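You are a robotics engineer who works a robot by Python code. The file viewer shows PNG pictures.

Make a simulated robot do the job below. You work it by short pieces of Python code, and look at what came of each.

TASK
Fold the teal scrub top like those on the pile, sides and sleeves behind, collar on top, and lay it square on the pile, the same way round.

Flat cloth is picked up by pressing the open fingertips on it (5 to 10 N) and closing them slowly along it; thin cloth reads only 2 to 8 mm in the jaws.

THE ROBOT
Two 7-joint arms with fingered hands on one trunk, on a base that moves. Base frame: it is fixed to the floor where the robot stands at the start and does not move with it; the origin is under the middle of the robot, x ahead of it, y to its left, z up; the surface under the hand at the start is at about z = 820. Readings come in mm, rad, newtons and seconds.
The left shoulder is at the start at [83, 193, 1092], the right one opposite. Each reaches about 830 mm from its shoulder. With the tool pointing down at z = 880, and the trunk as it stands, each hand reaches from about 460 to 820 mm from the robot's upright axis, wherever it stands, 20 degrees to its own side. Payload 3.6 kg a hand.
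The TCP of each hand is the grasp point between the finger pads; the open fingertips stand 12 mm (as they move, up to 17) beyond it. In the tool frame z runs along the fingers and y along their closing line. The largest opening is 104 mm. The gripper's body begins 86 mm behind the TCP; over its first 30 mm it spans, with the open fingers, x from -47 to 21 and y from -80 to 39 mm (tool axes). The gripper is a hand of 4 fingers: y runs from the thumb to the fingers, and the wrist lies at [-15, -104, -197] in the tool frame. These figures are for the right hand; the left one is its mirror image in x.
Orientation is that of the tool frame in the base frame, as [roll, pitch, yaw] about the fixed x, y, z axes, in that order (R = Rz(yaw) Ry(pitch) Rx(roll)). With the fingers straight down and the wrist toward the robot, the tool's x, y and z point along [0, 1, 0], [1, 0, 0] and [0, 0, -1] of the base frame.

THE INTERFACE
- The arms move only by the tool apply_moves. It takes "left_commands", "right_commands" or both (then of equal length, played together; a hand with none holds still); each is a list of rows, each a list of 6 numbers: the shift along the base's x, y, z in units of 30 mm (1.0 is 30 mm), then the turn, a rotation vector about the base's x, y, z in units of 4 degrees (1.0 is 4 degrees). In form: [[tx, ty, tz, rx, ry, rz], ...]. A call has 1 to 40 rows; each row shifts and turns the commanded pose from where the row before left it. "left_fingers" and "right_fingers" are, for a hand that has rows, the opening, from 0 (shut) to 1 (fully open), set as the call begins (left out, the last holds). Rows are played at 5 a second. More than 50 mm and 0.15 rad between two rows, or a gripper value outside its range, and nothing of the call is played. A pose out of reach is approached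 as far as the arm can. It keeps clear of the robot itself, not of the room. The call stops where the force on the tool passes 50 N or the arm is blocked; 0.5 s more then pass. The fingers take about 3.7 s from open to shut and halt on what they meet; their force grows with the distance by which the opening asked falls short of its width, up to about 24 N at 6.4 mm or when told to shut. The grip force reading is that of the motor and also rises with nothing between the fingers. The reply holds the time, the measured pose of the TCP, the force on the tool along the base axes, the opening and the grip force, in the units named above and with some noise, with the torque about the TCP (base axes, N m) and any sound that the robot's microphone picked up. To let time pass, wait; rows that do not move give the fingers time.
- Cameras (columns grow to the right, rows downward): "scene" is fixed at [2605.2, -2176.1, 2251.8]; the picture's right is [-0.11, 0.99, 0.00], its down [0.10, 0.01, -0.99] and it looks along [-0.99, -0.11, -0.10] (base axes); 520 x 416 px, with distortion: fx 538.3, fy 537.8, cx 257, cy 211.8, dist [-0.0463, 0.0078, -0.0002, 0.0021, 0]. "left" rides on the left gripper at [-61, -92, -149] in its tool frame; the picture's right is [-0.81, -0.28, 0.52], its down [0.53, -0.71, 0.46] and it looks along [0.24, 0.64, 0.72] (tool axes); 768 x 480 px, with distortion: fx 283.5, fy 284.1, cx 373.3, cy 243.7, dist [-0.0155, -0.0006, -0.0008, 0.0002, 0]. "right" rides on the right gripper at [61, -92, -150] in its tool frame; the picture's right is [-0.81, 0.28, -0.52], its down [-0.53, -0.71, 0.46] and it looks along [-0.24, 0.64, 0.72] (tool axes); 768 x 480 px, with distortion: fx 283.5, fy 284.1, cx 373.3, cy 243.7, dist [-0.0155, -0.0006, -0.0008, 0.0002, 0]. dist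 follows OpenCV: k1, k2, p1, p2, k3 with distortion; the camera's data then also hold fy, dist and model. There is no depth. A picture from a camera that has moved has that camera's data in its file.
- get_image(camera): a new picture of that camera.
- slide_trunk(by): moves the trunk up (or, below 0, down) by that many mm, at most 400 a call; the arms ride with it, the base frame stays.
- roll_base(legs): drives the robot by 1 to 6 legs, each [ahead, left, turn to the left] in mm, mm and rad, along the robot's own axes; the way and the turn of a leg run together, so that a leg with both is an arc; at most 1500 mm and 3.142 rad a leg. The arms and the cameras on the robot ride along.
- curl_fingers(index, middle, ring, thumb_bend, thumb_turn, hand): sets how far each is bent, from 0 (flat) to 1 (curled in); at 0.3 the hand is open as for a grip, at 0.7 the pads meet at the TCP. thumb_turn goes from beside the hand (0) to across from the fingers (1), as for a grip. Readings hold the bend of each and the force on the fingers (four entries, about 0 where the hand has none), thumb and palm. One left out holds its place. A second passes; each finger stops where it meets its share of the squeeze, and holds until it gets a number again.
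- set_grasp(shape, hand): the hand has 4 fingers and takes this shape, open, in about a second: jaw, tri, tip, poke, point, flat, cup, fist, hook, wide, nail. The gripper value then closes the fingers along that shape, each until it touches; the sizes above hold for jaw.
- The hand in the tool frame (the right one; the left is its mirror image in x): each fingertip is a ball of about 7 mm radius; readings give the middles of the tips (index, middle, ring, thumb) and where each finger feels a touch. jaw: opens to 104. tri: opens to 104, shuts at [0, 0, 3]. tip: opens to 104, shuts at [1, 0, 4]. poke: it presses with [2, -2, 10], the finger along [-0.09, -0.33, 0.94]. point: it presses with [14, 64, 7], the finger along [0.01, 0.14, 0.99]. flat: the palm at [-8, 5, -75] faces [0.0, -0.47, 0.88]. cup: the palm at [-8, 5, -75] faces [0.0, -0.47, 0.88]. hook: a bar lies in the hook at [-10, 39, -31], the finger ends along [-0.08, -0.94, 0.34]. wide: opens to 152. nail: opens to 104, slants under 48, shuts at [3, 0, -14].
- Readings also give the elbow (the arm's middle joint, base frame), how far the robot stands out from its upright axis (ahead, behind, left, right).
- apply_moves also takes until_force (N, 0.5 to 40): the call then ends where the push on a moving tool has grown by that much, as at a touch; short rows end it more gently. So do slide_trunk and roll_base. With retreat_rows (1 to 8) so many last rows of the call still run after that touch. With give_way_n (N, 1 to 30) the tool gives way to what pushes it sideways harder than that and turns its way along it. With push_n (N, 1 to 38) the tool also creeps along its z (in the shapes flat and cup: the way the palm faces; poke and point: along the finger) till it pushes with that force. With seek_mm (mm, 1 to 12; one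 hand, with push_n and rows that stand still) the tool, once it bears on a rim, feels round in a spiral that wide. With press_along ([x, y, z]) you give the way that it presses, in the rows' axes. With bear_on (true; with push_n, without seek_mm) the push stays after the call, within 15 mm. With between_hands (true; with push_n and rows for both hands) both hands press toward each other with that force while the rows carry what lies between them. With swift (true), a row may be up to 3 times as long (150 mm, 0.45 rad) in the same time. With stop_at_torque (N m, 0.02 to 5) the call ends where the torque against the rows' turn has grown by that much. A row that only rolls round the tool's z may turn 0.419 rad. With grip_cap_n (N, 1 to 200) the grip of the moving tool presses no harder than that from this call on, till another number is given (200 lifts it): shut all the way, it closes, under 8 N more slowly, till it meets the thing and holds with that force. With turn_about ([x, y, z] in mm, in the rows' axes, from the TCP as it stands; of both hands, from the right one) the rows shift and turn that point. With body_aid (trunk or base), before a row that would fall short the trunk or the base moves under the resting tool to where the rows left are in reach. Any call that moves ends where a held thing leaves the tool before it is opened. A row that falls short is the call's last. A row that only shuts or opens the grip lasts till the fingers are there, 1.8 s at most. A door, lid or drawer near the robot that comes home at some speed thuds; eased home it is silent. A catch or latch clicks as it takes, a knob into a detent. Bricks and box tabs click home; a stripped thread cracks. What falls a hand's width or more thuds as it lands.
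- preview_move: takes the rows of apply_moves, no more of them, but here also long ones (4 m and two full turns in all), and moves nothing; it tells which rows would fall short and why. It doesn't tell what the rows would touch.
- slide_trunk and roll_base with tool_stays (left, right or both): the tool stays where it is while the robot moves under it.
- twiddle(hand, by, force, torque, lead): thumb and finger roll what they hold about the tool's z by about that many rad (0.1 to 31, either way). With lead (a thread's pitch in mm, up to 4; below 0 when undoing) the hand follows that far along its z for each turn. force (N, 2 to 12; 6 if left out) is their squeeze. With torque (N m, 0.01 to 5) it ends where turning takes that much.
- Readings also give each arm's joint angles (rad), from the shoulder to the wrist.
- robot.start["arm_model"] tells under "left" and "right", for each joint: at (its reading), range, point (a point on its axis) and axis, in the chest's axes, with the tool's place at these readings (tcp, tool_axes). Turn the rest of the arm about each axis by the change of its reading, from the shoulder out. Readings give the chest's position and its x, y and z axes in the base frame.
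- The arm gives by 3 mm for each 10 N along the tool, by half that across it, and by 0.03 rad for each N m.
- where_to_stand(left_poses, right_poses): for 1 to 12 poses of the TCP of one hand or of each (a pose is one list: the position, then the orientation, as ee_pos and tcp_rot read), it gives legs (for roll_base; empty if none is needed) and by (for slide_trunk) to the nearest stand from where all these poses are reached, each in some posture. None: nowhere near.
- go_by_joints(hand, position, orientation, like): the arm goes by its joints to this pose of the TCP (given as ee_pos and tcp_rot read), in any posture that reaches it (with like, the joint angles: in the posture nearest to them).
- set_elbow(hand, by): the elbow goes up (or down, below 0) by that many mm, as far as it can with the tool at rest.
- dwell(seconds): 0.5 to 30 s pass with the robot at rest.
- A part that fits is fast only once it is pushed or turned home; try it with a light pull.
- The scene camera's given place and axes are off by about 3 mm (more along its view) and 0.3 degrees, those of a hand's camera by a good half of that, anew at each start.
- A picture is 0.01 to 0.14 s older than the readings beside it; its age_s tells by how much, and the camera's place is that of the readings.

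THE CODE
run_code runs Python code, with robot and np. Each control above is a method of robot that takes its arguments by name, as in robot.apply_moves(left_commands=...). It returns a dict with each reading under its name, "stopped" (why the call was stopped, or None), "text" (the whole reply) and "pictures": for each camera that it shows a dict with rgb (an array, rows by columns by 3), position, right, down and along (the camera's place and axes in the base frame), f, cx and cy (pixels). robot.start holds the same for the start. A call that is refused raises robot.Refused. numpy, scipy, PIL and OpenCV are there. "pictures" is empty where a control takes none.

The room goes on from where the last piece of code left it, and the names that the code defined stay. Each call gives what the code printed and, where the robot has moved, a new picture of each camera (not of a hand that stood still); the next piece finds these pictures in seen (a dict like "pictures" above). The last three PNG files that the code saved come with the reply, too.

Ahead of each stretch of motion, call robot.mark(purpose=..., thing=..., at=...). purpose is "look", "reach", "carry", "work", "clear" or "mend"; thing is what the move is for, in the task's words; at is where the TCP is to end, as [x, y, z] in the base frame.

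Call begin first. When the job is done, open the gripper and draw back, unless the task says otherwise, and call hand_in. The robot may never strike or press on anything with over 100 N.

Request:
begin()

```text
The code runs in /workdir/runs/start0.
time_s: 0.0
left_ee_pos: [538.0, 223.9, 1072.2]
left_tcp_rot: [3.142, 0.0, 1.571]
left_force: [0.0, 0.0, 0.0]
left_wrist_torque: [0.0, 0.0, 0.0]
left_finger_gap: 103.8
left_gripper_force: 0.1
left_shape: jaw
left_bend: [0.3, 0.3, 0.3, 0.3, 0.97]
left_finger forces: [0.0, 0.0, 0.0, 0.0, 0.1, 0.0]
left_fingertips: [[-6.4, 58.1, 2.3], [10.7, 58.0, 4.0], [28.1, 60.5, -0.3], [-0.4, -59.1, 2.4]]
left_joint angles: [2.222, 0.963, -1.061, 1.906, 1.279, -1.693, 0.841]
left_elbow: [280.0, 434.0, 1121.0]
right_ee_pos: [439.6, -194.9, 1079.9]
right_tcp_rot: [3.142, 0.0, 1.571]
right_force: [0.0, 0.0, 0.0]
right_wrist_torque: [0.0, 0.0, 0.0]
right_finger_gap: 103.8
right_gripper_force: 0.0
right_shape: jaw
right_bend: [0.3, 0.3, 0.3, 0.3, 0.97]
right_finger forces: [0.0, 0.0, 0.0, 0.1, 0.1, 0.0]
right_fingertips: [[6.2, 58.3, 2.5], [-10.5, 58.6, 3.9], [-28.5, 59.4, 0.3], [0.1, -59.7, 1.6]]
right_joint angles: [2.505, 1.089, -1.251, 2.246, -1.637, 1.702, -2.011]
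right_elbow: [238.0, -456.0, 1160.0]
trunk travel left (down, up): [-323.0, 213.0]
robot x, y, heading: [-0.0, -1.6, -0.001]
stands out: [610.0, 280.0, 510.0, 520.0]
chest position: [66.3, -0.0, 1103.0]
chest axes: [[0.8378, 0.0, -0.5459], [0.0, 1.0, 0.0], [0.5459, 0.0, 0.8378]]
at 0 s; pictures: scene, right, left
```

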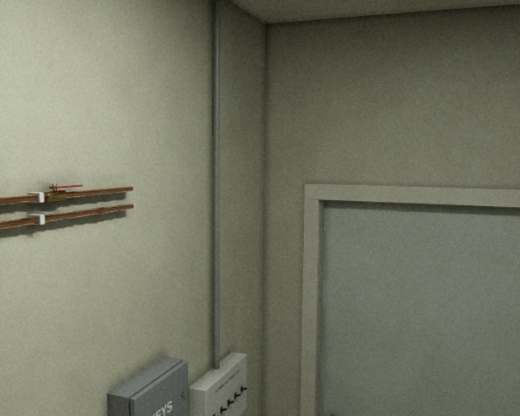

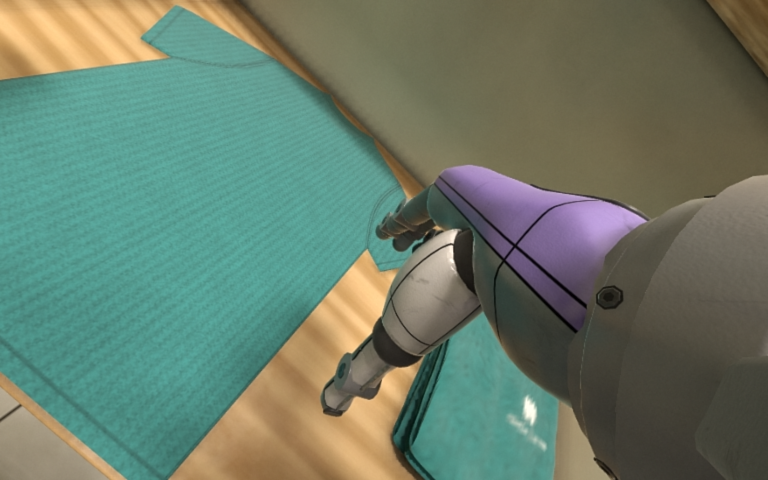

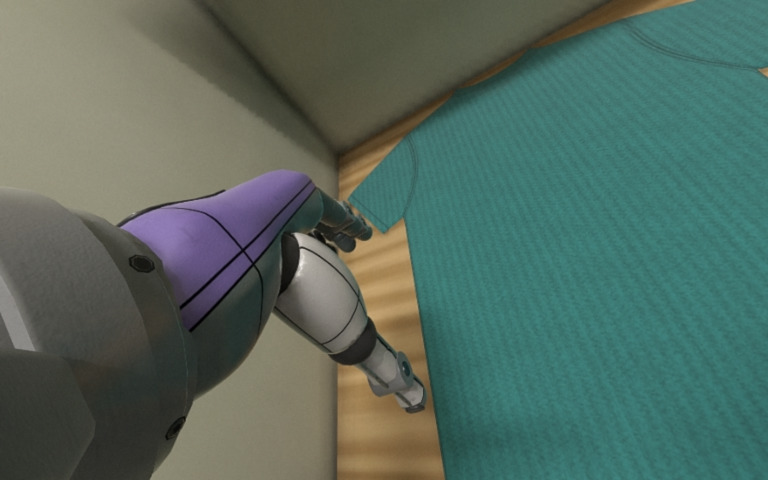

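```python
import numpy as np, cv2
from PIL import Image
print(robot.start.keys())
P=robot.start['pictures']
for k,v in P.items():
    print(k,{a:(b if a!='rgb' else b.shape) for a,b in v.items()})
print(robot.start['arm_model'])
print(robot.start.get('text'))
```

```text
dict_keys(['stopped', 'text', 'time_s', 'left_ee_pos', 'left_tcp_rot', 'left_force', 'left_wrist_torque', 'left_finger_gap', 'left_gripper_force', 'left_shape', 'left_bend', 'left_finger forces', 'left_fingertips', 'left_joint angles', 'left_elbow', 'right_ee_pos', 'right_tcp_rot', 'right_force', 'right_wrist_torque', 'right_finger_gap', 'right_gripper_force', 'right_shape', 'right_bend', 'right_finger forces', 'right_fingertips', 'right_joint angles', 'right_elbow', 'trunk travel left (down, up)', 'robot x, y, heading', 'stands out', 'chest position', 'chest axes', 'pictures', 'arm_model'])
scene {'position': array([ 2605.2, -2176.1,  2251.8]), 'right': array([-0.1141,  0.9935,  0.    ]), 'down': array([ 0.1031,  0.0118, -0.9946]), 'along': array([-0.9881, -0.1135, -0.1038]), 'f': 538.3, 'cx': 257.0, 'cy': 211.8, 'fy': 537.8, 'dist': array([-0.0463,  0.0078, -0.0002,  0.0021,  0.    ]), 'model': 'radial', 'age_s': 0.041, 'rgb': (416, 520, 3)}
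right {'position': array([ 347.1, -133.7, 1229.1]), 'right': array([ 0.2755, -0.8108,  0.5165]), 'down': array([-0.7133, -0.5325, -0.4557]), 'along': array([ 0.6445, -0.2428, -0.725 ]), 'f': 283.5, 'cx': 373.3, 'cy': 243.7, 'fy': 284.1, 'dist': array([-0.0155, -0.0006, -0.0008,  0.0002,  0.    ]), 'model': 'radial', 'age_s': 0.039, 'rgb': (480, 768, 3)}
left {'position': array([ 446.8,  162.7, 1221.3]), 'right': array([-0.2755, -0.81  , -0.5178]), 'down': array([-0.7134,  0.5332, -0.4546]), 'along': array([ 0.6443,  0.2442, -0.7247]), 'f': 283.5, 'cx': 373.3, 'cy': 243.7, 'fy': 284.1, 'dist': array([-0.0155, -0.0006, -0.0008,  0.0002,  0.    ]), 'model': 'radial', 'age_s': 0.043, 'rgb': (480, 768, 3)}
{'left': {'at': [2.22128, 0.96377, -1.06186, 1.90573, 1.28002, -1.6921, 0.8416], 'range': [[-1.15192, 2.96706], [-0.40143, 2.56563], [-2.56563, 2.56563], [0.03491, 2.51327], [-2.86234, 2.86234], [-2.00713, 2.00713], [-3.00197, 3.00197]], 'point': [[20.0, 124.6, 0.0], [20.0, 192.6, 0.0], [62.5, 269.5, 32.3], [169.7, 434.4, 131.7], [195.1, 384.0, 210.2], [216.9, 239.0, 340.0], [268.6, 238.9, 321.3]], 'axis': [[0.0, -1.0, 0.0], [-0.6055, 0.0, 0.7958], [-0.4539, -0.8214, -0.3454], [0.8473, -0.2779, -0.4527], [-0.1113, 0.7404, -0.6628], [-0.2547, -0.666, -0.7012], [-0.9401, 0.0004, 0.341]], 'slides': [False, False, False, False, False, False, False], 'tcp': [412.0, 223.9, 231.7], 'tool_axes': [[0.0005, 1.0, 0.0002], [0.8381, -0.0005, 0.5455], [0.5455, -0.0002, -0.8381]]}, 'right': {'at': [2.50472, 1.08856, -1.25123, 2.24537, -1.63642, 1.7017, -2.0101], 'range': [[-1.15192, 2.96706], [-0.40143, 2.56563], [-2.56563, 2.56563], [0.03491, 2.51327], [-2.86234, 2.86234], [-2.00713, 2.00713], [-3.00197, 3.00197]], 'point': [[20.0, -124.6, 0.0], [20.0, -192.6, 0.0], [45.8, -275.5, 34.9],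 [113.3, -456.2, 141.5], [126.0, -385.6, 206.4], [130.1, -209.9, 292.7], [181.8, -209.9, 274.0]], 'axis': [[0.0, -1.0, 0.0], [0.804, 0.0, -0.5946], [0.2758, -0.8859, 0.3729], [-0.9288, -0.1457, 0.3408], [0.0211, 0.8972, 0.4411], [-0.3084, 0.4255, -0.8508], [0.9401, 0.0, -0.3408]], 'slides': [False, False, False, False, False, False, False], 'tcp': [325.3, -194.9, 184.5], 'tool_axes': [[0.0001, 1.0, 0.0002], [0.838, -0.0002, 0.5457], [0.5457, 0.0001, -0.838]]}}
time_s: 0.0
left_ee_pos: [538.0, 223.9, 1072.2]
left_tcp_rot: [3.142, 0.0, 1.571]
left_force: [0.0, 0.0, 0.0]
left_wrist_torque: [0.0, 0.0, 0.0]
left_finger_gap: 103.8
left_gripper_force: 0.1
left_shape: jaw
left_bend: [0.3, 0.3, 0.3, 0.3, 0.97]
left_finger forces: [0.0, 0.0, 0.0, 0.0, 0.1, 0.0]
left_fingertips: [[-6.4, 58.1, 2.3], [10.7, 58.0, 4.0], [28.1, 60.5, -0.3], [-0.4, -59.1, 2.4]]
left_joint angles: [2.222, 0.963, -1.061, 1.906, 1.279, -1.693, 0.841]
left_elbow: [280.0, 434.0, 1121.0]
right_ee_pos: [439.6, -194.9, 1079.9]
right_tcp_rot: [3.142, 0.0, 1.571]
right_force: [0.0, 0.0, 0.0]
right_wrist_torque: [0.0, 0.0, 0.0]
right_finger_gap: 103.8
right_gripper_force: 0.0
right_shape: jaw
right_bend: [0.3, 0.3, 0.3, 0.3, 0.97]
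right_finger forces: [0.0, 0.0, 0.0, 0.1, 0.1, 0.0]
right_fingertips: [[6.2, 58.3, 2.5], [-10.5, 58.6, 3.9], [-28.5, 59.4, 0.3], [0.1, -59.7, 1.6]]
right_joint angles: [2.505, 1.089, -1.251, 2.246, -1.637, 1.702, -2.011]
right_elbow: [238.0, -456.0, 1160.0]
trunk travel left (down, up): [-323.0, 213.0]
robot x, y, heading: [-0.0, -1.6, -0.001]
stands out: [610.0, 280.0, 510.0, 520.0]
chest position: [66.3, -0.0, 1103.0]
chest axes: [[0.8378, 0.0, -0.5459], [0.0, 1.0, 0.0], [0.5459, 0.0, 0.8378]]
at 0 s; pictures: none, as the robot has not moved
```

```python
from PIL import ImageDraw
def proj(c,pts):
    pts=np.asarray(pts,float)
    d=pts-c['position']
    x=d@c['right'];y=d@c['down'];z=d@c['along']
    zz=np.where(z>1,z,np.nan)
    x=x/zz;y=y/zz
    k1,k2,p1,p2,k3=c['dist']
    r2=x*x+y*y
    r2=np.where(r2<5,r2,np.nan)
    s=1+k1*r2+k2*r2*r2+k3*r2**3
    xd=x*s+2*p1*x*y+p2*(r2+2*x*x);yd=y*s+p1*(r2+2*y*y)+2*p2*x*y
    return np.stack([c['f']*xd+c['cx'],c['fy']*yd+c['cy']],-1)
def ray(c,uv):
    K=np.array([[c['f'],0,c['cx']],[0,c['fy'],c['cy']],[0,0,1]])
    p=cv2.undistortPoints(np.array(uv,float).reshape(-1,1,2),K,np.array(c['dist'])).reshape(-1,2)
    d=p[:,:1]*c['right']+p[:,1:]*c['down']+c['along']
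    return d/np.linalg.norm(d,axis=1,keepdims=True)
def onz(c,uv,z=820):
    d=ray(c,uv); t=(z-c['position'][2])/d[:,2]
    return c['position']+d*t[:,None]
def tri(cs,uvs):
    A=np.zeros((3,3));b=np.zeros(3);R=[]
    for c,uv in zip(cs,uvs):
        d=ray(c,[uv])[0];M=np.eye(3)-np.outer(d,d);A+=M;b+=M@c['position'];R.append((M,c['position']))
    p=np.linalg.solve(A,b)
    return p,[round(float(np.linalg.norm(M@(p-q))),1) for M,q in R]
def ortho(c,z=820,xr=(150,1250),yr=(-900,700),s=0.7,grid=100):
    xs=np.arange(xr[1],xr[0],-1/s);ys=np.arange(yr[1],yr[0],-1/s)
    X,Y=np.meshgrid(xs,ys,indexing='ij')
    uv=proj(c,np.stack([X,Y,np.full_like(X,z)],-1))
    uv=np.nan_to_num(uv,nan=-100).astype(np.float32)
    im=cv2.remap(np.ascontiguousarray(c['rgb']),uv[...,0],uv[...,1],cv2.INTER_CUBIC)
    if grid:
        im=Image.fromarray(im);d=ImageDraw.Draw(im,'RGBA')
        for x in range(int(np.ceil(xr[0]/grid))*grid,int(xr[1]),grid):
            r=(xr[1]-x)*s;d.line([(0,r),(im.width,r)],fill=(255,255,0,70));d.text((2,r),str(x),fill=(255,255,0,255))
        for y in range(int(np.ceil(yr[0]/grid))*grid,int(yr[1]),grid):
            r=(yr[1]-y)*s;d.line([(r,0),(r,im.height)],fill=(255,255,0,70));d.text((r+2,2),str(y),fill=(255,255,0,255))
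        im=np.array(im)
    return im
def save(im,n): Image.fromarray(im).save(n)
save(ortho(P['right']),'or.png');save(ortho(P['left']),'ol.png')
save(cv2.resize(P['right']['rgb'][280:480,360:620],None,fx=4,fy=4,interpolation=cv2.INTER_CUBIC),'z.png')
```

```text
at 0 s; pictures: or.png, ol.png, z.png
```

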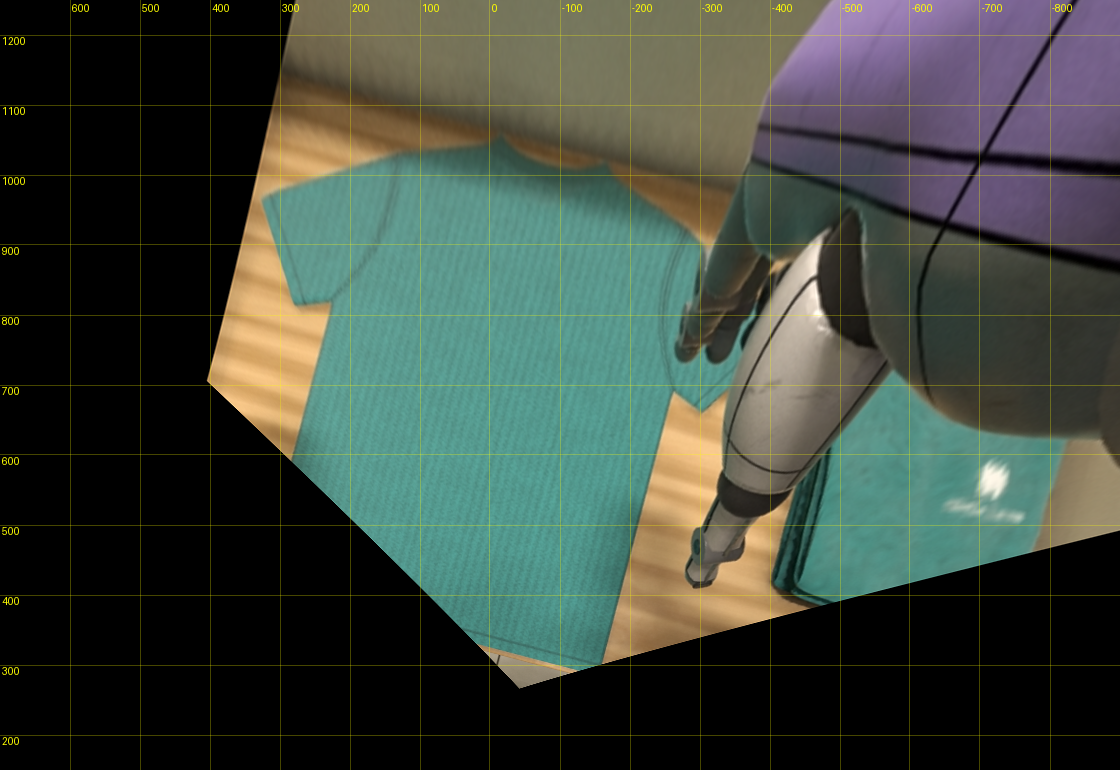

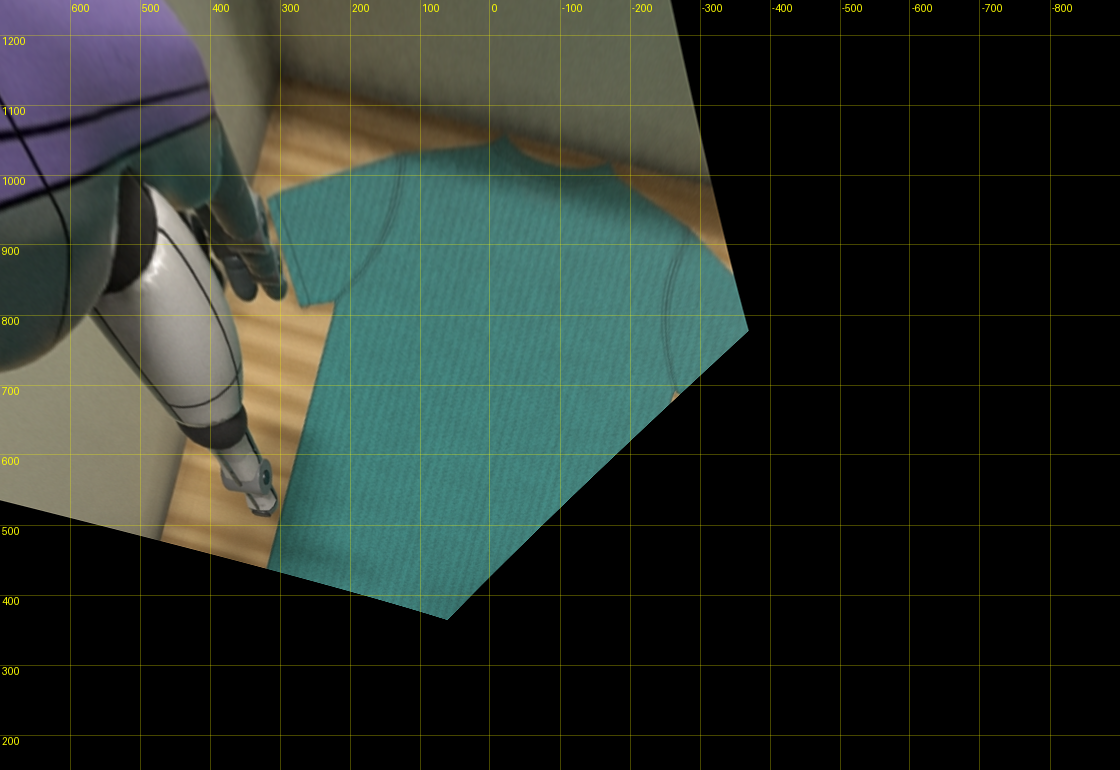

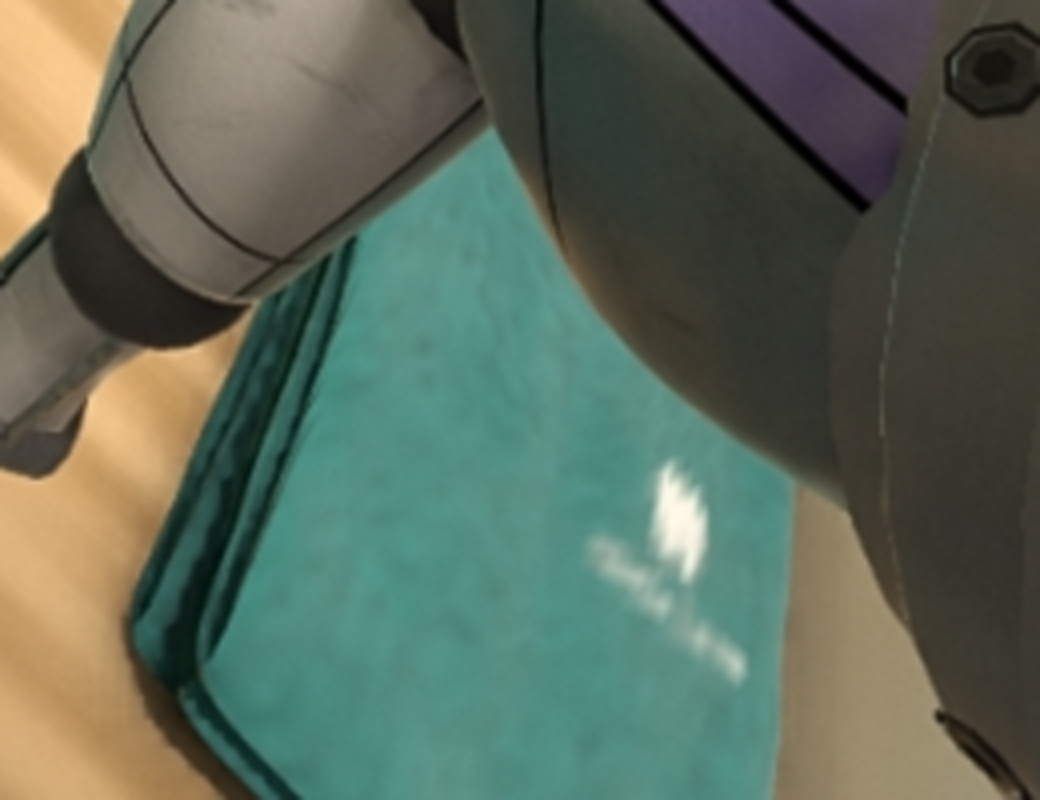

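```python
from scipy.spatial.transform import Rotation as Rot
R_,L_=P['right'],P['left']
print(ray(R_,[(708,0),(768,75)]))
for nm,a,b in [('lsleeve tip',(177,5),(348,199)),('lsleeve low',(141,38),(385,233)),('l armpit',(170,57),(404,218)),('neck l',(331,95),(459,91)),('neck r',(374,136),(534,47)),('r armpit',(367,249),(758,70))]:
    print(nm,tri([R_,L_],[a,b]))
print(onz(L_,[(405,222),(445,478)]),onz(R_,[(366,251),(169,478)]),onz(R_,[(0,80),(168,58)]))
print(onz(R_,[(0,375),(118,478)]),onz(L_,[(338,158),(337,478)]),onz(L_,[(338,158),(610,0)]))
TH=np.radians(-14.0)
def T2B(p):
    p=np.array(p,float);c,s=np.cos(TH),np.sin(TH)
    o=p.copy();o[...,0]=c*p[...,0]-s*p[...,1];o[...,1]=s*p[...,0]+c*p[...,1];return o
def B2T(p):
    p=np.array(p,float);c,s=np.cos(TH),np.sin(TH)
    o=p.copy();o[...,0]=c*p[...,0]+s*p[...,1];o[...,1]=-s*p[...,0]+c*p[...,1];return o
for u in (800,850,900,950):
    for yaw in (0,-45,-90):
        r=robot.where_to_stand(left_poses=[list(T2B([u,400,830]))+[np.pi,0,np.pi/2+TH+np.radians(yaw)]])
        print(u,yaw,r['text'])
```

```text
[[ 0.89072883 -0.42057574  0.1723897 ]
 [ 0.79499625 -0.58413846  0.1635947 ]]
lsleeve tip (array([948.81205477, 312.08619494, 831.57131761]), [0.3, 0.3])
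lsleeve low (array([797.91236923, 263.81058046, 834.54537499]), [0.8, 0.8])
l armpit (array([809.70582202, 220.32471633, 826.91701128]), [0.7, 0.7])
neck l (array([1043.14694803,  -20.03823803,  824.21555326]), [3.6, 3.6])
neck r (array([ 988.57008833, -163.01773427,  839.12512386]), [3.7, 3.7])
r armpit (array([ 690.10134773, -262.50099227,  820.21024669]), [0.1, 0.1])
[[805.22469183 223.27856414 820.        ]
 [439.31084375 319.22202425 820.        ]] [[ 684.77964591 -262.21260302  820.        ]
 [ 302.94949212 -159.70093129  820.        ]] [[591.62079633 283.96989638 820.        ]
 [813.21711531 226.27807781 820.        ]]
[[ 328.37610867   17.32229669  820.        ]
 [ 291.36191017 -119.28252149  820.        ]] [[1132.9777657   304.07466598  820.        ]
 [ 479.17025614  470.24757509  820.        ]] [[1132.9777657   304.07466598  820.        ]
 [ 986.95964233 -315.14610865  820.        ]]
800 0 legs: [[225.0, 0.0, 0.0]]
by: 0.0
800 -45 legs: [[300.0, 150.0, 0.0]]
by: 0.0
800 -90 legs: [[300.0, 75.0, 0.0], [0.0, 0.0, -0.262]]
by: 0.0
850 0 legs: [[225.0, 0.0, 0.0], [0.0, 0.0, -0.262]]
by: 0.0
850 -45 legs: [[300.0, 0.0, 0.0], [0.0, 0.0, -0.262]]
by: 0.0
850 -90 legs: [[375.0, 150.0, 0.0], [0.0, 0.0, -0.524]]
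by: 100.0
900 0 legs: [[300.0, 0.0, 0.0], [0.0, 0.0, -0.262]]
by: 0.0
900 -45 legs: [[375.0, 75.0, 0.0], [0.0, 0.0, -0.262]]
by: 100.0
900 -90 legs: [[375.0, 150.0, 0.0], [0.0, 0.0, -0.524]]
by: 100.0
950 0 legs: [[375.0, 75.0, 0.0], [0.0, 0.0, -0.262]]
by: 100.0
950 -45 legs: [[375.0, 150.0, 0.0], [0.0, 0.0, -0.524]]
by: 100.0
950 -90 legs: [[375.0, 150.0, 0.0], [0.0, 0.0, -0.524]]
by: 100.0
at 0 s; pictures: scene
```

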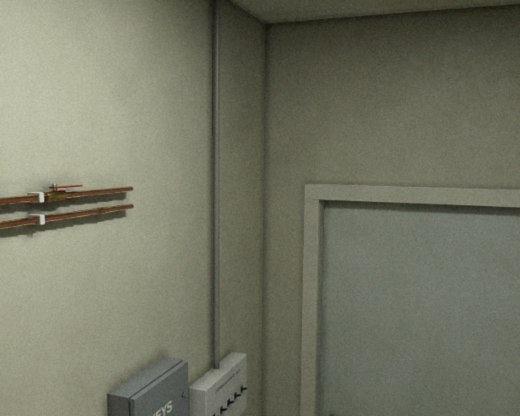

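```python
S=robot.start
def Rof(rpy): return Rot.from_euler('xyz',rpy).as_matrix()
def rows_to(p0,R0,p1,R1,n):
    dp=(np.array(p1)-np.array(p0))/30/n
    rv=np.degrees(Rot.from_matrix(R1@R0.T).as_rotvec())/4/n
    return [list(map(float,np.r_[dp,rv]))]*n
R0=Rof([np.pi,0,np.pi/2])
for tgt,yaw in [((780,200,835),0),((820,200,835),0),((880,200,835),0),((350,200,835),0),((300,100,835),0),((700,200,835),-90),((700,200,835),90),((400,200,835),-90),((400,200,835),90)]:
    R1=Rot.from_euler('z',yaw,degrees=True).as_matrix()@R0
    r=robot.preview_move(left_commands=rows_to(S['left_ee_pos'],R0,tgt,R1,20))
    print(tgt,yaw,r['text'],'\n')
print(r.keys())
```

```text
(780, 200, 835) 0 every row is in reach
left fingertips at the last pose, as now bent (base frame): [[838.0, 194.0, 831.0], [839.0, 211.0, 830.0], [840.0, 228.0, 834.0], [721.0, 200.0, 832.0]] 

(820, 200, 835) 0 left hand would fall short: row 18, 19, 20 (row 18: the arm is stretched; short by 4.0 mm and 0.0 rad; the last pose is in reach with the trunk moved by -200.0 mm; with body_aid the robot looks for a place from which the rows are in reach)
left fingertips at the last pose, as now bent (base frame): [[878.0, 194.0, 831.0], [879.0, 211.0, 830.0], [880.0, 228.0, 834.0], [761.0, 200.0, 832.0]] 

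(880, 200, 835) 0 left hand would fall short: row 15, 16, 17, 18, 19, 20 (row 15: the arm is stretched; short by 6.0 mm and 0.0 rad; no clear posture reaches the last pose from here; it does with the base 200.0 mm ahead and 0.0 to the left; with body_aid the robot looks for a place from which the rows are in reach)
left fingertips at the last pose, as now bent (base frame): [[938.0, 194.0, 831.0], [939.0, 211.0, 830.0], [940.0, 228.0, 834.0], [821.0, 200.0, 832.0]] 

(350, 200, 835) 0 left hand would fall short: row 13, 14, 15, 16, 17, 18, 19, 20 (row 13: joint 4 at its end (1 is at the shoulder); short by 14.0 mm and 0.0 rad; the last pose is in reach with the trunk moved by 100.0 mm; with body_aid the robot looks for a place from which the rows are in reach)
left fingertips at the last pose, as now bent (base frame): [[408.0, 194.0, 831.0], [409.0, 211.0, 830.0], [410.0, 228.0, 834.0], [291.0, 200.0, 832.0]] 

(300, 100, 835) 0 left hand would fall short: row 11, 12, 13, 14, 15, 16, 17, 18, 19, 20 (row 11: joint 4 at its end (1 is at the shoulder); short by 20.0 mm and 0.0 rad; the last pose is in reach with the trunk moved by 150.0 mm; with body_aid the robot looks for a place from which the rows are in reach)
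left fingertips at the last pose, as now bent (base frame): [[358.0, 94.0, 831.0], [359.0, 111.0, 830.0], [360.0, 128.0, 834.0], [241.0, 100.0, 832.0]] 

(700, 200, 835) -90 left hand would fall short: row 18, 19, 20 (row 18: the arm is stretched; short by 7.0 mm and 0.035 rad; no clear posture reaches the last pose from here; it does with the base 100.0 mm ahead and 0.0 to the left; it does with the tool turned by [0.367, -0.367, 0.0] rad about the base axes; with body_aid the robot looks for a place from which the rows are in reach)
left fingertips at the last pose, as now bent (base frame): [[694.0, 142.0, 831.0], [711.0, 141.0, 830.0], [728.0, 140.0, 834.0], [700.0, 259.0, 832.0]] 

(700, 200, 835) 90 left hand would fall short: row 20 (row 20: the arm is stretched; short by 8.0 mm and 0.035 rad; the last pose is in reach with the trunk moved by -50.0 mm; with body_aid the robot looks for a place from which the rows are in reach)
left fingertips at the last pose, as now bent (base frame): [[706.0, 258.0, 831.0], [689.0, 259.0, 830.0], [672.0, 260.0, 834.0], [700.0, 141.0, 832.0]] 

(400, 200, 835) -90 every row is in reach
left fingertips at the last pose, as now bent (base frame): [[394.0, 142.0, 831.0], [411.0, 141.0, 830.0], [428.0, 140.0, 834.0], [400.0, 259.0, 832.0]] 

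(400, 200, 835) 90 left hand would fall short: row 20 (row 20: joint 6, 7 at its end (1 is at the shoulder); short by 8.0 mm and 0.052 rad; another posture of the arm reaches the last pose; with body_aid the robot looks for a place from which the rows are in reach)
left fingertips at the last pose, as now bent (base frame): [[406.0, 258.0, 831.0], [389.0, 259.0, 830.0], [372.0, 260.0, 834.0], [400.0, 141.0, 832.0]] 

dict_keys(['stopped', 'text', 'left hand would fall short', 'left fingertips at the last pose, as now bent (base frame)', 'pictures'])
at 0 s; pictures: scene
```

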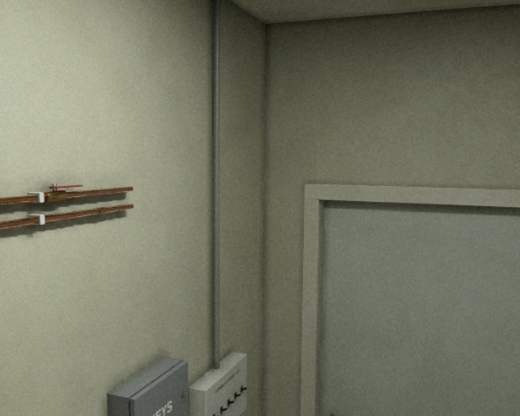

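```python
from scipy.optimize import least_squares
AM=S['arm_model']
def fk_chest(h,q):
    m=AM[h];R=np.eye(3);t=np.zeros(3);pts=[]
    for i in range(7):
        a=np.array(m['axis'][i]);a=a/np.linalg.norm(a);p=np.array(m['point'][i])
        pts.append(R@p+t)
        th=q[i]-m['at'][i]
        K=np.array([[0,-a[2],a[1]],[a[2],0,-a[0]],[-a[1],a[0],0]])
        Ri=np.eye(3)+np.sin(th)*K+(1-np.cos(th))*K@K
        t=R@(p-Ri@p)+t;R=R@Ri
    return R@np.array(m['tcp'])+t,R@np.array(m['tool_axes']).T,np.array(pts)
def chest_of(r): return np.array(r['chest position'],float),np.array(r['chest axes'],float).T
def fk(h,q,ch):
    p,R,pts=fk_chest(h,q);return ch[1]@p+ch[0],ch[1]@R,pts@ch[1].T+ch[0]
ch0=chest_of(S)
for h in('left','right'):
    p,R,pts=fk(h,S[h+'_joint angles'],ch0);print(p.round(),R.round(2),pts.round(),sep='\n')
    print(np.linalg.norm(pts[3]-pts[1]),np.linalg.norm(pts[5]-pts[3]),R.T@(pts[5]-p),R.T@(pts[6]-p))
def ik(h,p,R,ch,q0,elbow=None,w=0.02):
    rg=np.array(AM[h]['range']);q0=np.clip(q0,rg[:,0]+.031,rg[:,1]-.031)
    def f(q):
        pp,RR,pts=fk(h,q,ch)
        e=np.r_[pp-p,200*Rot.from_matrix(RR@R.T).as_rotvec(),0.5*(q-q0)]
        if elbow is not None: e=np.r_[e,w*(pts[3]-elbow)]
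        return e
    s=least_squares(f,q0,bounds=(rg[:,0]+.03,rg[:,1]-.03),max_nfev=60)
    pp,RR,pts=fk(h,s.x,ch)
    return s.x,float(np.linalg.norm(s.fun[:6])),pts
```

```text
[ 538.  224. 1073.]
[[ 0.  1.  0.]
 [ 1. -0.  0.]
 [ 0.  0. -1.]]
[[  83.  125. 1092.]
 [  83.  193. 1092.]
 [ 136.  269. 1096.]
 [ 281.  434. 1121.]
 [ 345.  384. 1173.]
 [ 433.  239. 1270.]
 [ 467.  239. 1226.]]
313.3988826345128 289.47201271750635 [  15.02407426 -104.43443896 -197.17963726] [  14.94621454  -71.30822603 -153.30852626]
[ 440. -195. 1080.]
[[-0.  1.  0.]
 [ 1.  0. -0.]
 [-0.  0. -1.]]
[[  83. -125. 1092.]
 [  83. -193. 1092.]
 [ 124. -276. 1107.]
 [ 238. -456. 1160.]
 [ 284. -386. 1207.]
 [ 335. -210. 1277.]
 [ 368. -210. 1233.]]
313.3842375581249 289.49165590877806 [ -14.9978317  -104.52104324 -197.17710555] [ -14.99643985  -71.40382692 -153.2975171 ]
at 0 s; pictures: none, as the robot has not moved
```

```python
def Rz(d): return Rot.from_euler('z',d,degrees=True).as_matrix()
def Ry(d): return Rot.from_euler('y',d,degrees=True).as_matrix()
def Rx(d): return Rot.from_euler('x',d,degrees=True).as_matrix()
CAMT={'left':dict(p=[-61,-92,-149],r=[-0.81,-0.28,0.52],d=[0.53,-0.71,0.46],a=[0.24,0.64,0.72]),
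      'right':dict(p=[61,-92,-150],r=[-0.81,0.28,-0.52],d=[-0.53,-0.71,0.46],a=[-0.24,0.64,0.72])}
def vcam(h,p,R):
    c=dict(P[h]);t=CAMT[h]
    c['position']=np.array(p)+R@t['p'];c['right']=R@t['r'];c['down']=R@t['d'];c['along']=R@t['a'];return c
pile=T2B([[490,-290,870],[490,-570,870],[860,-570,870],[860,-290,870],[800,-400,1346],[1028,-400,1346]])
for p,R in [((430,-300,1130),Rz(-50)@R0),((450,-330,1130),Rz(-60)@Ry(-12)@R0),((400,-400,1130),Rz(-45)@Ry(-10)@R0)]:
    print(proj(vcam('right',p,R),pile).round().tolist())
    q,e,pts=ik('right',np.array(p),R,ch0,np.array(S['right_joint angles']));print(q.round(2),round(e,1),B2T(pts[[3,5]]).round())
    print(robot.preview_move(right_commands=rows_to(S['right_ee_pos'],R0,p,R,15))['text'])
body=T2B([[310,0,820],[280,0,200],[500,0,0],[150,0,1100],[100,0,800],[0,0,200],[310,-600,820],[800,-400,1346]])
for p,R in [((330,200,1050),Rz(-90)@R0),((380,150,1050),Rz(-100)@R0),((400,120,1000),Rz(-90)@R0)]:
    c=vcam('left',p,R);print(B2T(c['position']),proj(c,body).round().tolist())
    q,e,pts=ik('left',np.array(p),R,ch0,np.array(S['left_joint angles']));print(q.round(2),round(e,1),B2T(pts[[3,5]]).round())
    print(robot.preview_move(left_commands=rows_to(S['left_ee_pos'],R0,p,R,15))['text'])
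```

```text
[[338.0, 347.0], [458.0, 321.0], [406.0, 178.0], [300.0, 158.0], [587.0, -105.0], [490.0, -175.0]]
[ 2.94  1.13 -1.67  2.08 -1.64  1.98 -1.51] 21.2 [[ 304. -400. 1203.]
 [ 399. -152. 1318.]]
right hand would fall short: row 14, 15 (row 14: joint 1, 6 at its end (1 is at the shoulder); short by 3.0 mm and 0.017 rad; another posture of the arm reaches the last pose; with body_aid the robot looks for a place from which the rows are in reach)
right fingertips at the last pose, as now bent (base frame): [[472.0, -340.0, 1126.0], [460.0, -352.0, 1125.0], [447.0, -363.0, 1129.0], [393.0, -255.0, 1127.0]]
[[310.0, 399.0], [425.0, 336.0], [347.0, 202.0], [232.0, 195.0], [481.0, -65.0], [380.0, -127.0]]
[ 2.94  1.13 -1.77  2.11 -1.88  1.98 -1.45] 36.6 [[ 305. -401. 1201.]
 [ 411. -147. 1292.]]
right hand would fall short: row 13, 14, 15 (row 13: joint 1, 6 at its end (1 is at the shoulder); short by 8.0 mm and 0.052 rad; another posture of the arm reaches the last pose; with body_aid the robot looks for a place from which the rows are in reach)
right fingertips at the last pose, as now bent (base frame): [[484.0, -377.0, 1139.0], [470.0, -386.0, 1138.0], [455.0, -394.0, 1142.0], [421.0, -280.0, 1115.0]]
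[[248.0, 394.0], [413.0, 367.0], [363.0, 212.0], [243.0, 182.0], [494.0, -78.0], [417.0, -109.0]]
[ 2.94  1.46 -1.57  2.22 -1.9   1.98 -1.91] 12.6 [[ 244. -454. 1136.]
 [ 359. -244. 1300.]]
right hand would fall short: row 15 (row 15: joint 1, 6 at its end (1 is at the shoulder); short by 11.0 mm and 0.035 rad; another posture of the arm reaches the last pose; with body_aid the robot looks for a place from which the rows are in reach)
right fingertips at the last pose, as now bent (base frame): [[446.0, -437.0, 1137.0], [434.0, -450.0, 1136.0], [422.0, -461.0, 1140.0], [360.0, -360.0, 1117.0]]
[ 190.36835685  348.40334199 1199.        ] [[411.0, 205.0], [497.0, 305.0], [453.0, 333.0], [439.0, -38.0], [536.0, 160.0], [592.0, 280.0], [381.0, 58.0], [49.0, 9.0]]
[ 1.68  1.18 -0.4   2.2   2.22 -1.67 -0.41] 0.0 [[  88.  514. 1058.]
 [ 261.  379. 1247.]]
every row is in reach
left fingertips at the last pose, as now bent (base frame): [[323.0, 142.0, 1047.0], [340.0, 141.0, 1046.0], [357.0, 140.0, 1050.0], [330.0, 259.0, 1048.0]]
[ 265.15508899  324.99542699 1199.        ] [[424.0, 217.0], [506.0, 312.0], [462.0, 349.0], [459.0, -49.0], [546.0, 156.0], [594.0, 274.0], [358.0, 81.0], [0.0, 50.0]]
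[ 1.83  0.88 -0.59  2.02  2.1  -1.76 -0.47] 0.0 [[ 180.  481. 1049.]
 [ 340.  343. 1247.]]
every row is in reach
left fingertips at the last pose, as now bent (base frame): [[364.0, 94.0, 1047.0], [381.0, 90.0, 1046.0], [398.0, 86.0, 1050.0], [391.0, 208.0, 1048.0]]
[ 277.64280934  287.71421658 1149.        ] [[457.0, 194.0], [530.0, 311.0], [475.0, 341.0], [577.0, -220.0], [626.0, 133.0], [642.0, 284.0], [402.0, 32.0], [12.0, -43.0]]
[ 1.8   0.93 -0.77  2.1   1.93 -1.53 -0.38] 0.0 [[ 169.  486. 1043.]
 [ 348.  318. 1197.]]
every row is in reach
left fingertips at the last pose, as now bent (base frame): [[394.0, 62.0, 997.0], [411.0, 61.0, 996.0], [428.0, 60.0, 1000.0], [400.0, 179.0, 998.0]]
at 0 s; pictures: scene
```

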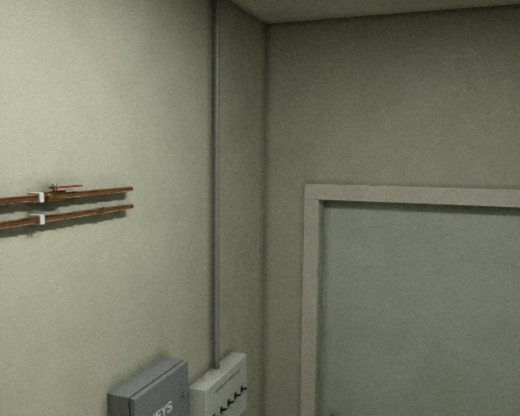

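```python
last=S
def show(r,keys=('ee_pos','tcp_rot','force','finger_gap','elbow')):
    print('t',r['time_s'],'stopped',r['stopped'])
    for h in('left','right'):
        print(h,'T',B2T(r[h+'_ee_pos']).round(1),'elbT',B2T(r[h+'_elbow']).round(),{k:r.get(h+'_'+k) for k in('tcp_rot','force','finger_gap','gripper_force','joint angles')})
    print(r['robot x, y, heading'],r['stands out'],r['chest position'],r['trunk travel left (down, up)'])
robot.mark(purpose='look',thing='the pile and the room at the table',at=[400,120,1020])
last=robot.apply_moves(left_commands=rows_to(S['left_ee_pos'],R0,(400,120,1020),Rz(-90)@R0,14))
show(last)
```

```text
t 3.3 stopped None
left T [ 358.2  213.5 1020.5] elbT [ 165.  491. 1074.] {'tcp_rot': [-3.14, -0.002, 0.002], 'force': [0.1, -0.1, 0.0], 'finger_gap': 103.8, 'gripper_force': 0.1, 'joint angles': [1.958, 0.965, -0.892, 2.077, 2.005, -1.487, -0.393]}
right T [ 473.7  -82.8 1079.8] elbT [ 341. -385. 1160.] {'tcp_rot': [3.142, 0.0, 1.571], 'force': [0.1, 0.2, 0.1], 'finger_gap': 103.8, 'gripper_force': 0.0, 'joint angles': [2.503, 1.089, -1.253, 2.246, -1.637, 1.7, -2.009]}
[-0.0, -1.6, -0.001] [520.0, 280.0, 510.0, 520.0] [66.2, -0.0, 1103.6] [-323.0, 213.0]
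at 3 s; pictures: scene, left
```

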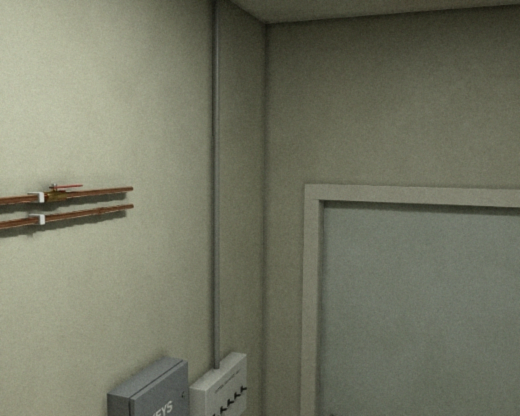

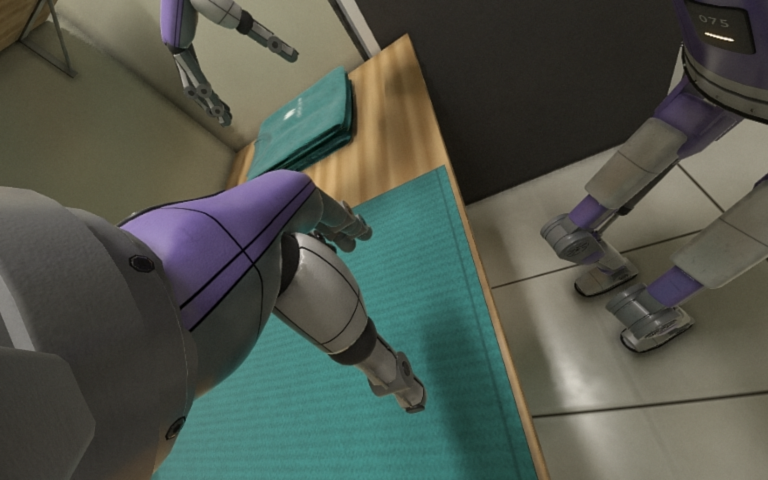

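```python
L1=seen['left']
def onplaneT(c,uv,axis,val):
    d=B2T(ray(c,uv));p=B2T(c['position']);t=(val-p[axis])/d[:,axis];return p+d*t[:,None]
def crop(c,x0,y0,x1,y1,k,name):
    im=cv2.resize(c['rgb'][y0:y1,x0:x1],None,fx=k,fy=k,interpolation=cv2.INTER_CUBIC)
    im=Image.fromarray(im);d=ImageDraw.Draw(im,'RGBA')
    st=20 if k>=4 else 50
    for x in range((x0//st+1)*st,x1,st): d.line([((x-x0+.5)*k,0),((x-x0+.5)*k,8)],fill=(255,255,0,255));d.text(((x-x0+.5)*k+2,8),str(x),fill=(255,255,0,255))
    for y in range((y0//st+1)*st,y1,st): d.line([(0,(y-y0+.5)*k),(8,(y-y0+.5)*k)],fill=(255,255,0,255));d.text((10,(y-y0+.5)*k-5),str(y),fill=(255,255,0,255))
    im.save(name)
def orthoT(c,z=820,ur=(200,1100),vr=(-700,650),s=0.8,grid=100):
    us=np.arange(ur[1],ur[0],-1/s);vs=np.arange(vr[1],vr[0],-1/s)
    U,V=np.meshgrid(us,vs,indexing='ij')
    uv=proj(c,T2B(np.stack([U,V,np.full_like(U,z)],-1)))
    uv=np.nan_to_num(uv,nan=-100).astype(np.float32)
    im=cv2.remap(np.ascontiguousarray(c['rgb']),uv[...,0],uv[...,1],cv2.INTER_CUBIC)
    if grid:
        im=Image.fromarray(im);d=ImageDraw.Draw(im,'RGBA')
        for x in range(int(np.ceil(ur[0]/grid))*grid,int(ur[1]),grid):
            r=(ur[1]-x)*s;d.line([(0,r),(im.width,r)],fill=(255,255,0,60));d.text((2,r),str(x),fill=(255,255,0,255))
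        for y in range(int(np.ceil(vr[0]/grid))*grid,int(vr[1]),grid):
            r=(vr[1]-y)*s;d.line([(r,0),(r,im.height)],fill=(255,255,0,60));d.text((r+2,2),str(y),fill=(255,255,0,255))
        im=np.array(im)
    return im
crop(L1,220,20,420,200,5,'z.png');save(orthoT(L1),'ol.png');crop(L1,0,0,240,160,4,'z2.png')
print('table corner',onplaneT(L1,[(408,34),(548,478),(238,152),(444,165),(538,478)],2,820).round())
print('floor',onplaneT(L1,[(467,204),(615,147),(580,292),(636,275),(625,345),(692,322)],2,0).round())
print('knee R',onplaneT(L1,[(542,232),(682,50),(688,80)],1,-90).round(),'knee L',onplaneT(L1,[(607,305),(682,50),(688,80)],1,90).round())
print('belly',onplaneT(L1,[(676,5),(683,50),(688,78)],1,0).round())
```

```text
table corner [[ 303. -614.  820.]
 [ 313.  330.  820.]
 [1008. -627.  820.]
 [ 318.  -84.  820.]
 [ 321.  329.  820.]]
floor [[ 366. -632.    0.]
 [-253. -616.    0.]
 [ 105.  -78.    0.]
 [ -64.  -87.    0.]
 [  61.  114.    0.]
 [-118.   86.    0.]]
knee R [[188. -90. 479.]
 [ -8. -90. 818.]
 [-27. -90. 761.]] knee L [[130.  90. 406.]
 [128.  90. 986.]
 [118.  90. 956.]]
belly [[ 75.   0. 953.]
 [ 59.   0. 901.]
 [ 46.   0. 862.]]
at 3 s; pictures: z.png, ol.png, z2.png
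```

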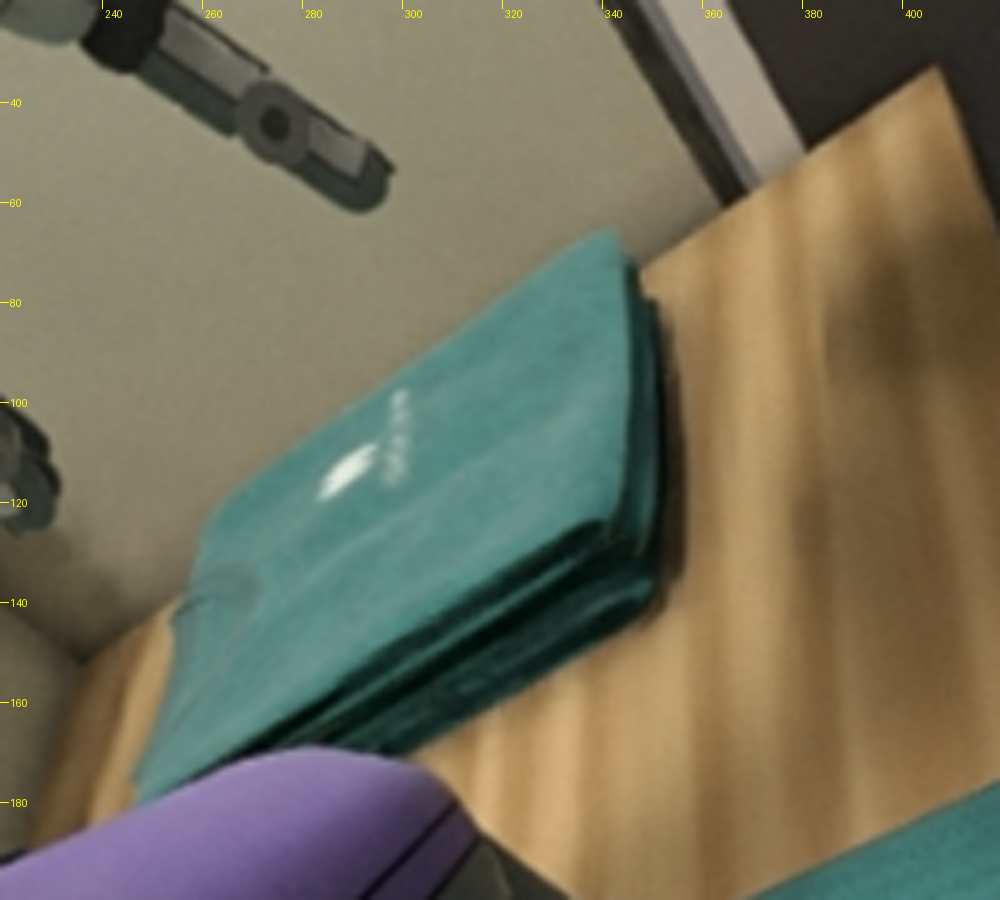

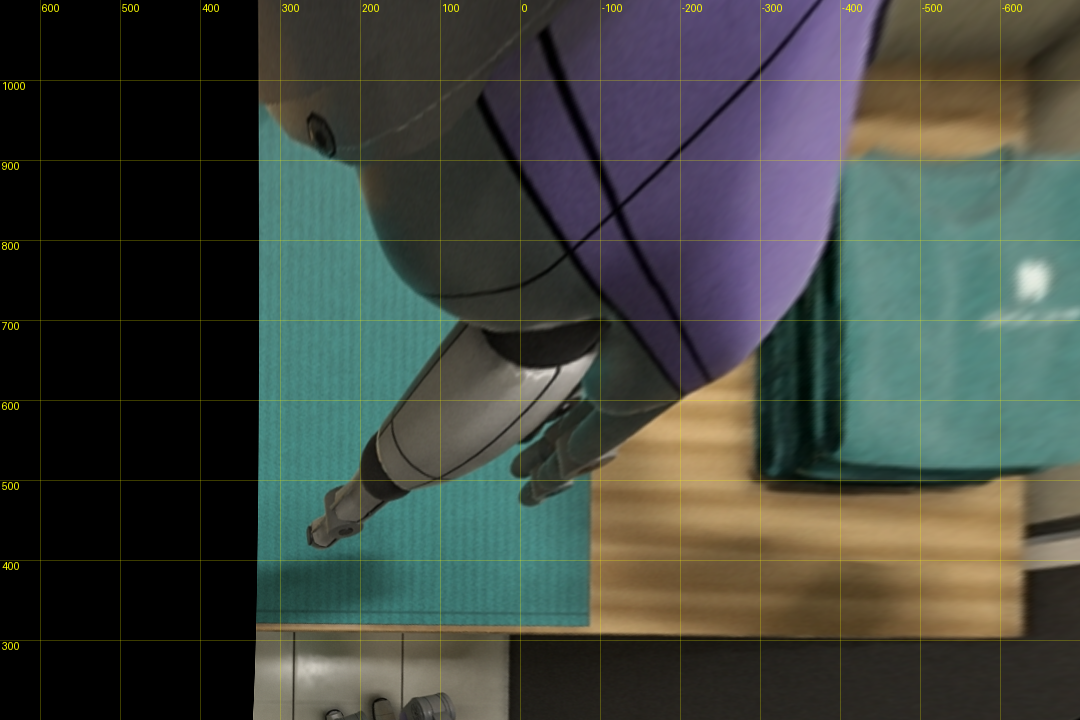

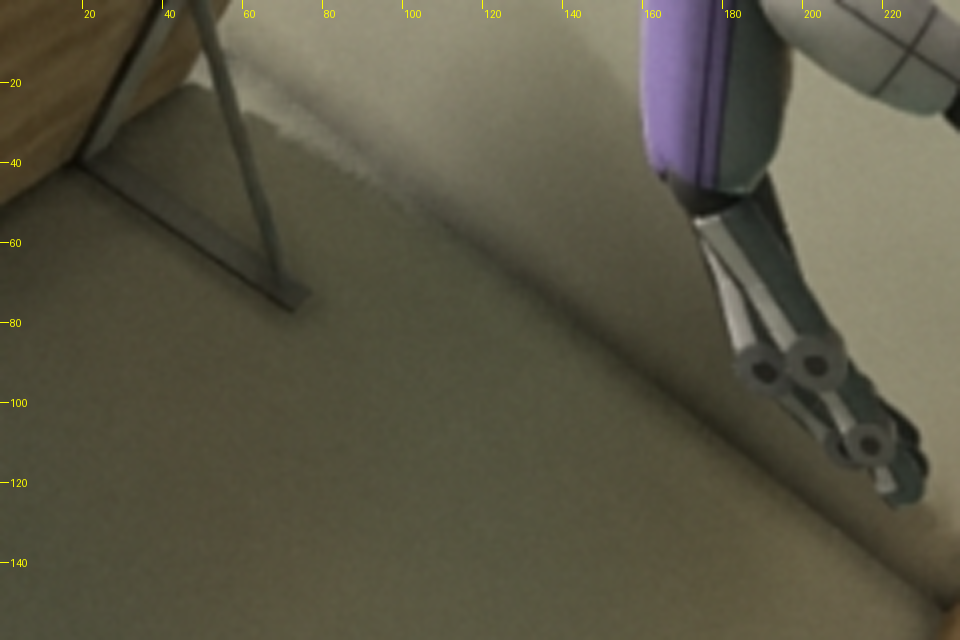

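```python
for nm,a,b in [('logo',(529.5,410),(289,114)),('top near-left',(411,447),(341,124)),('bottom near-left',(393,440),(350,139))]:
    p,e=tri([R_,L1],[a,b]);print(nm,B2T(p).round(),e)
print('bracket',onplaneT(L1,[(19,40),(73,76),(47,20)],0,1028).round())
b=onplaneT(L1,[(19,40)],0,1028)[0]
print(onplaneT(L1,[(44,0),(49,0),(68,68)],1,b[1]).round())
for z in (860,868,875):
    print(z,onplaneT(L1,[(341,124),(343,66),(262,123),(247,176),(254,143),(251,165)],2,z).round().tolist(),onplaneT(R_,[(411,447),(558,402),(554,478),(449,342)],2,z).round().tolist())
save(np.hstack([orthoT(L1,z=867,ur=(400,950),vr=(-680,-200),s=1.2),orthoT(R_,z=867,ur=(400,950),vr=(-680,-200),s=1.2)]),'ol.png')
a=orthoT(R_,822);b=orthoT(L_,822)
save(a,'or.png');save(b,'z.png')
```

```text
logo [ 673. -490.  876.] [0.3, 0.3]
top near-left [ 494. -291.  871.] [1.1, 1.1]
bottom near-left [ 498. -288.  830.] [0.8, 0.8]
bracket [[1028. -477. 1340.]
 [1028. -481. 1244.]
 [1028. -588. 1342.]]
[[ 895. -477. 1336.]
 [ 887. -477. 1331.]
 [1012. -477. 1258.]]
860 [[503.0, -312.0, 860.0], [494.0, -588.0, 860.0], [828.0, -602.0, 860.0], [833.0, -348.0, 860.0], [843.0, -507.0, 860.0], [827.0, -391.0, 860.0]] [[496.0, -299.0, 860.0], [755.0, -589.0, 860.0], [613.0, -584.0, 860.0], [673.0, -299.0, 860.0]]
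868 [[497.0, -296.0, 868.0], [488.0, -565.0, 868.0], [813.0, -579.0, 868.0], [819.0, -332.0, 868.0], [828.0, -486.0, 868.0], [813.0, -374.0, 868.0]] [[493.0, -293.0, 868.0], [747.0, -577.0, 868.0], [608.0, -573.0, 868.0], [666.0, -294.0, 868.0]]
875 [[492.0, -283.0, 875.0], [483.0, -545.0, 875.0], [801.0, -559.0, 875.0], [806.0, -318.0, 875.0], [816.0, -468.0, 875.0], [801.0, -358.0, 875.0]] [[491.0, -288.0, 875.0], [740.0, -567.0, 875.0], [603.0, -562.0, 875.0], [660.0, -289.0, 875.0]]
at 3 s; pictures: ol.png, or.png, z.png
```

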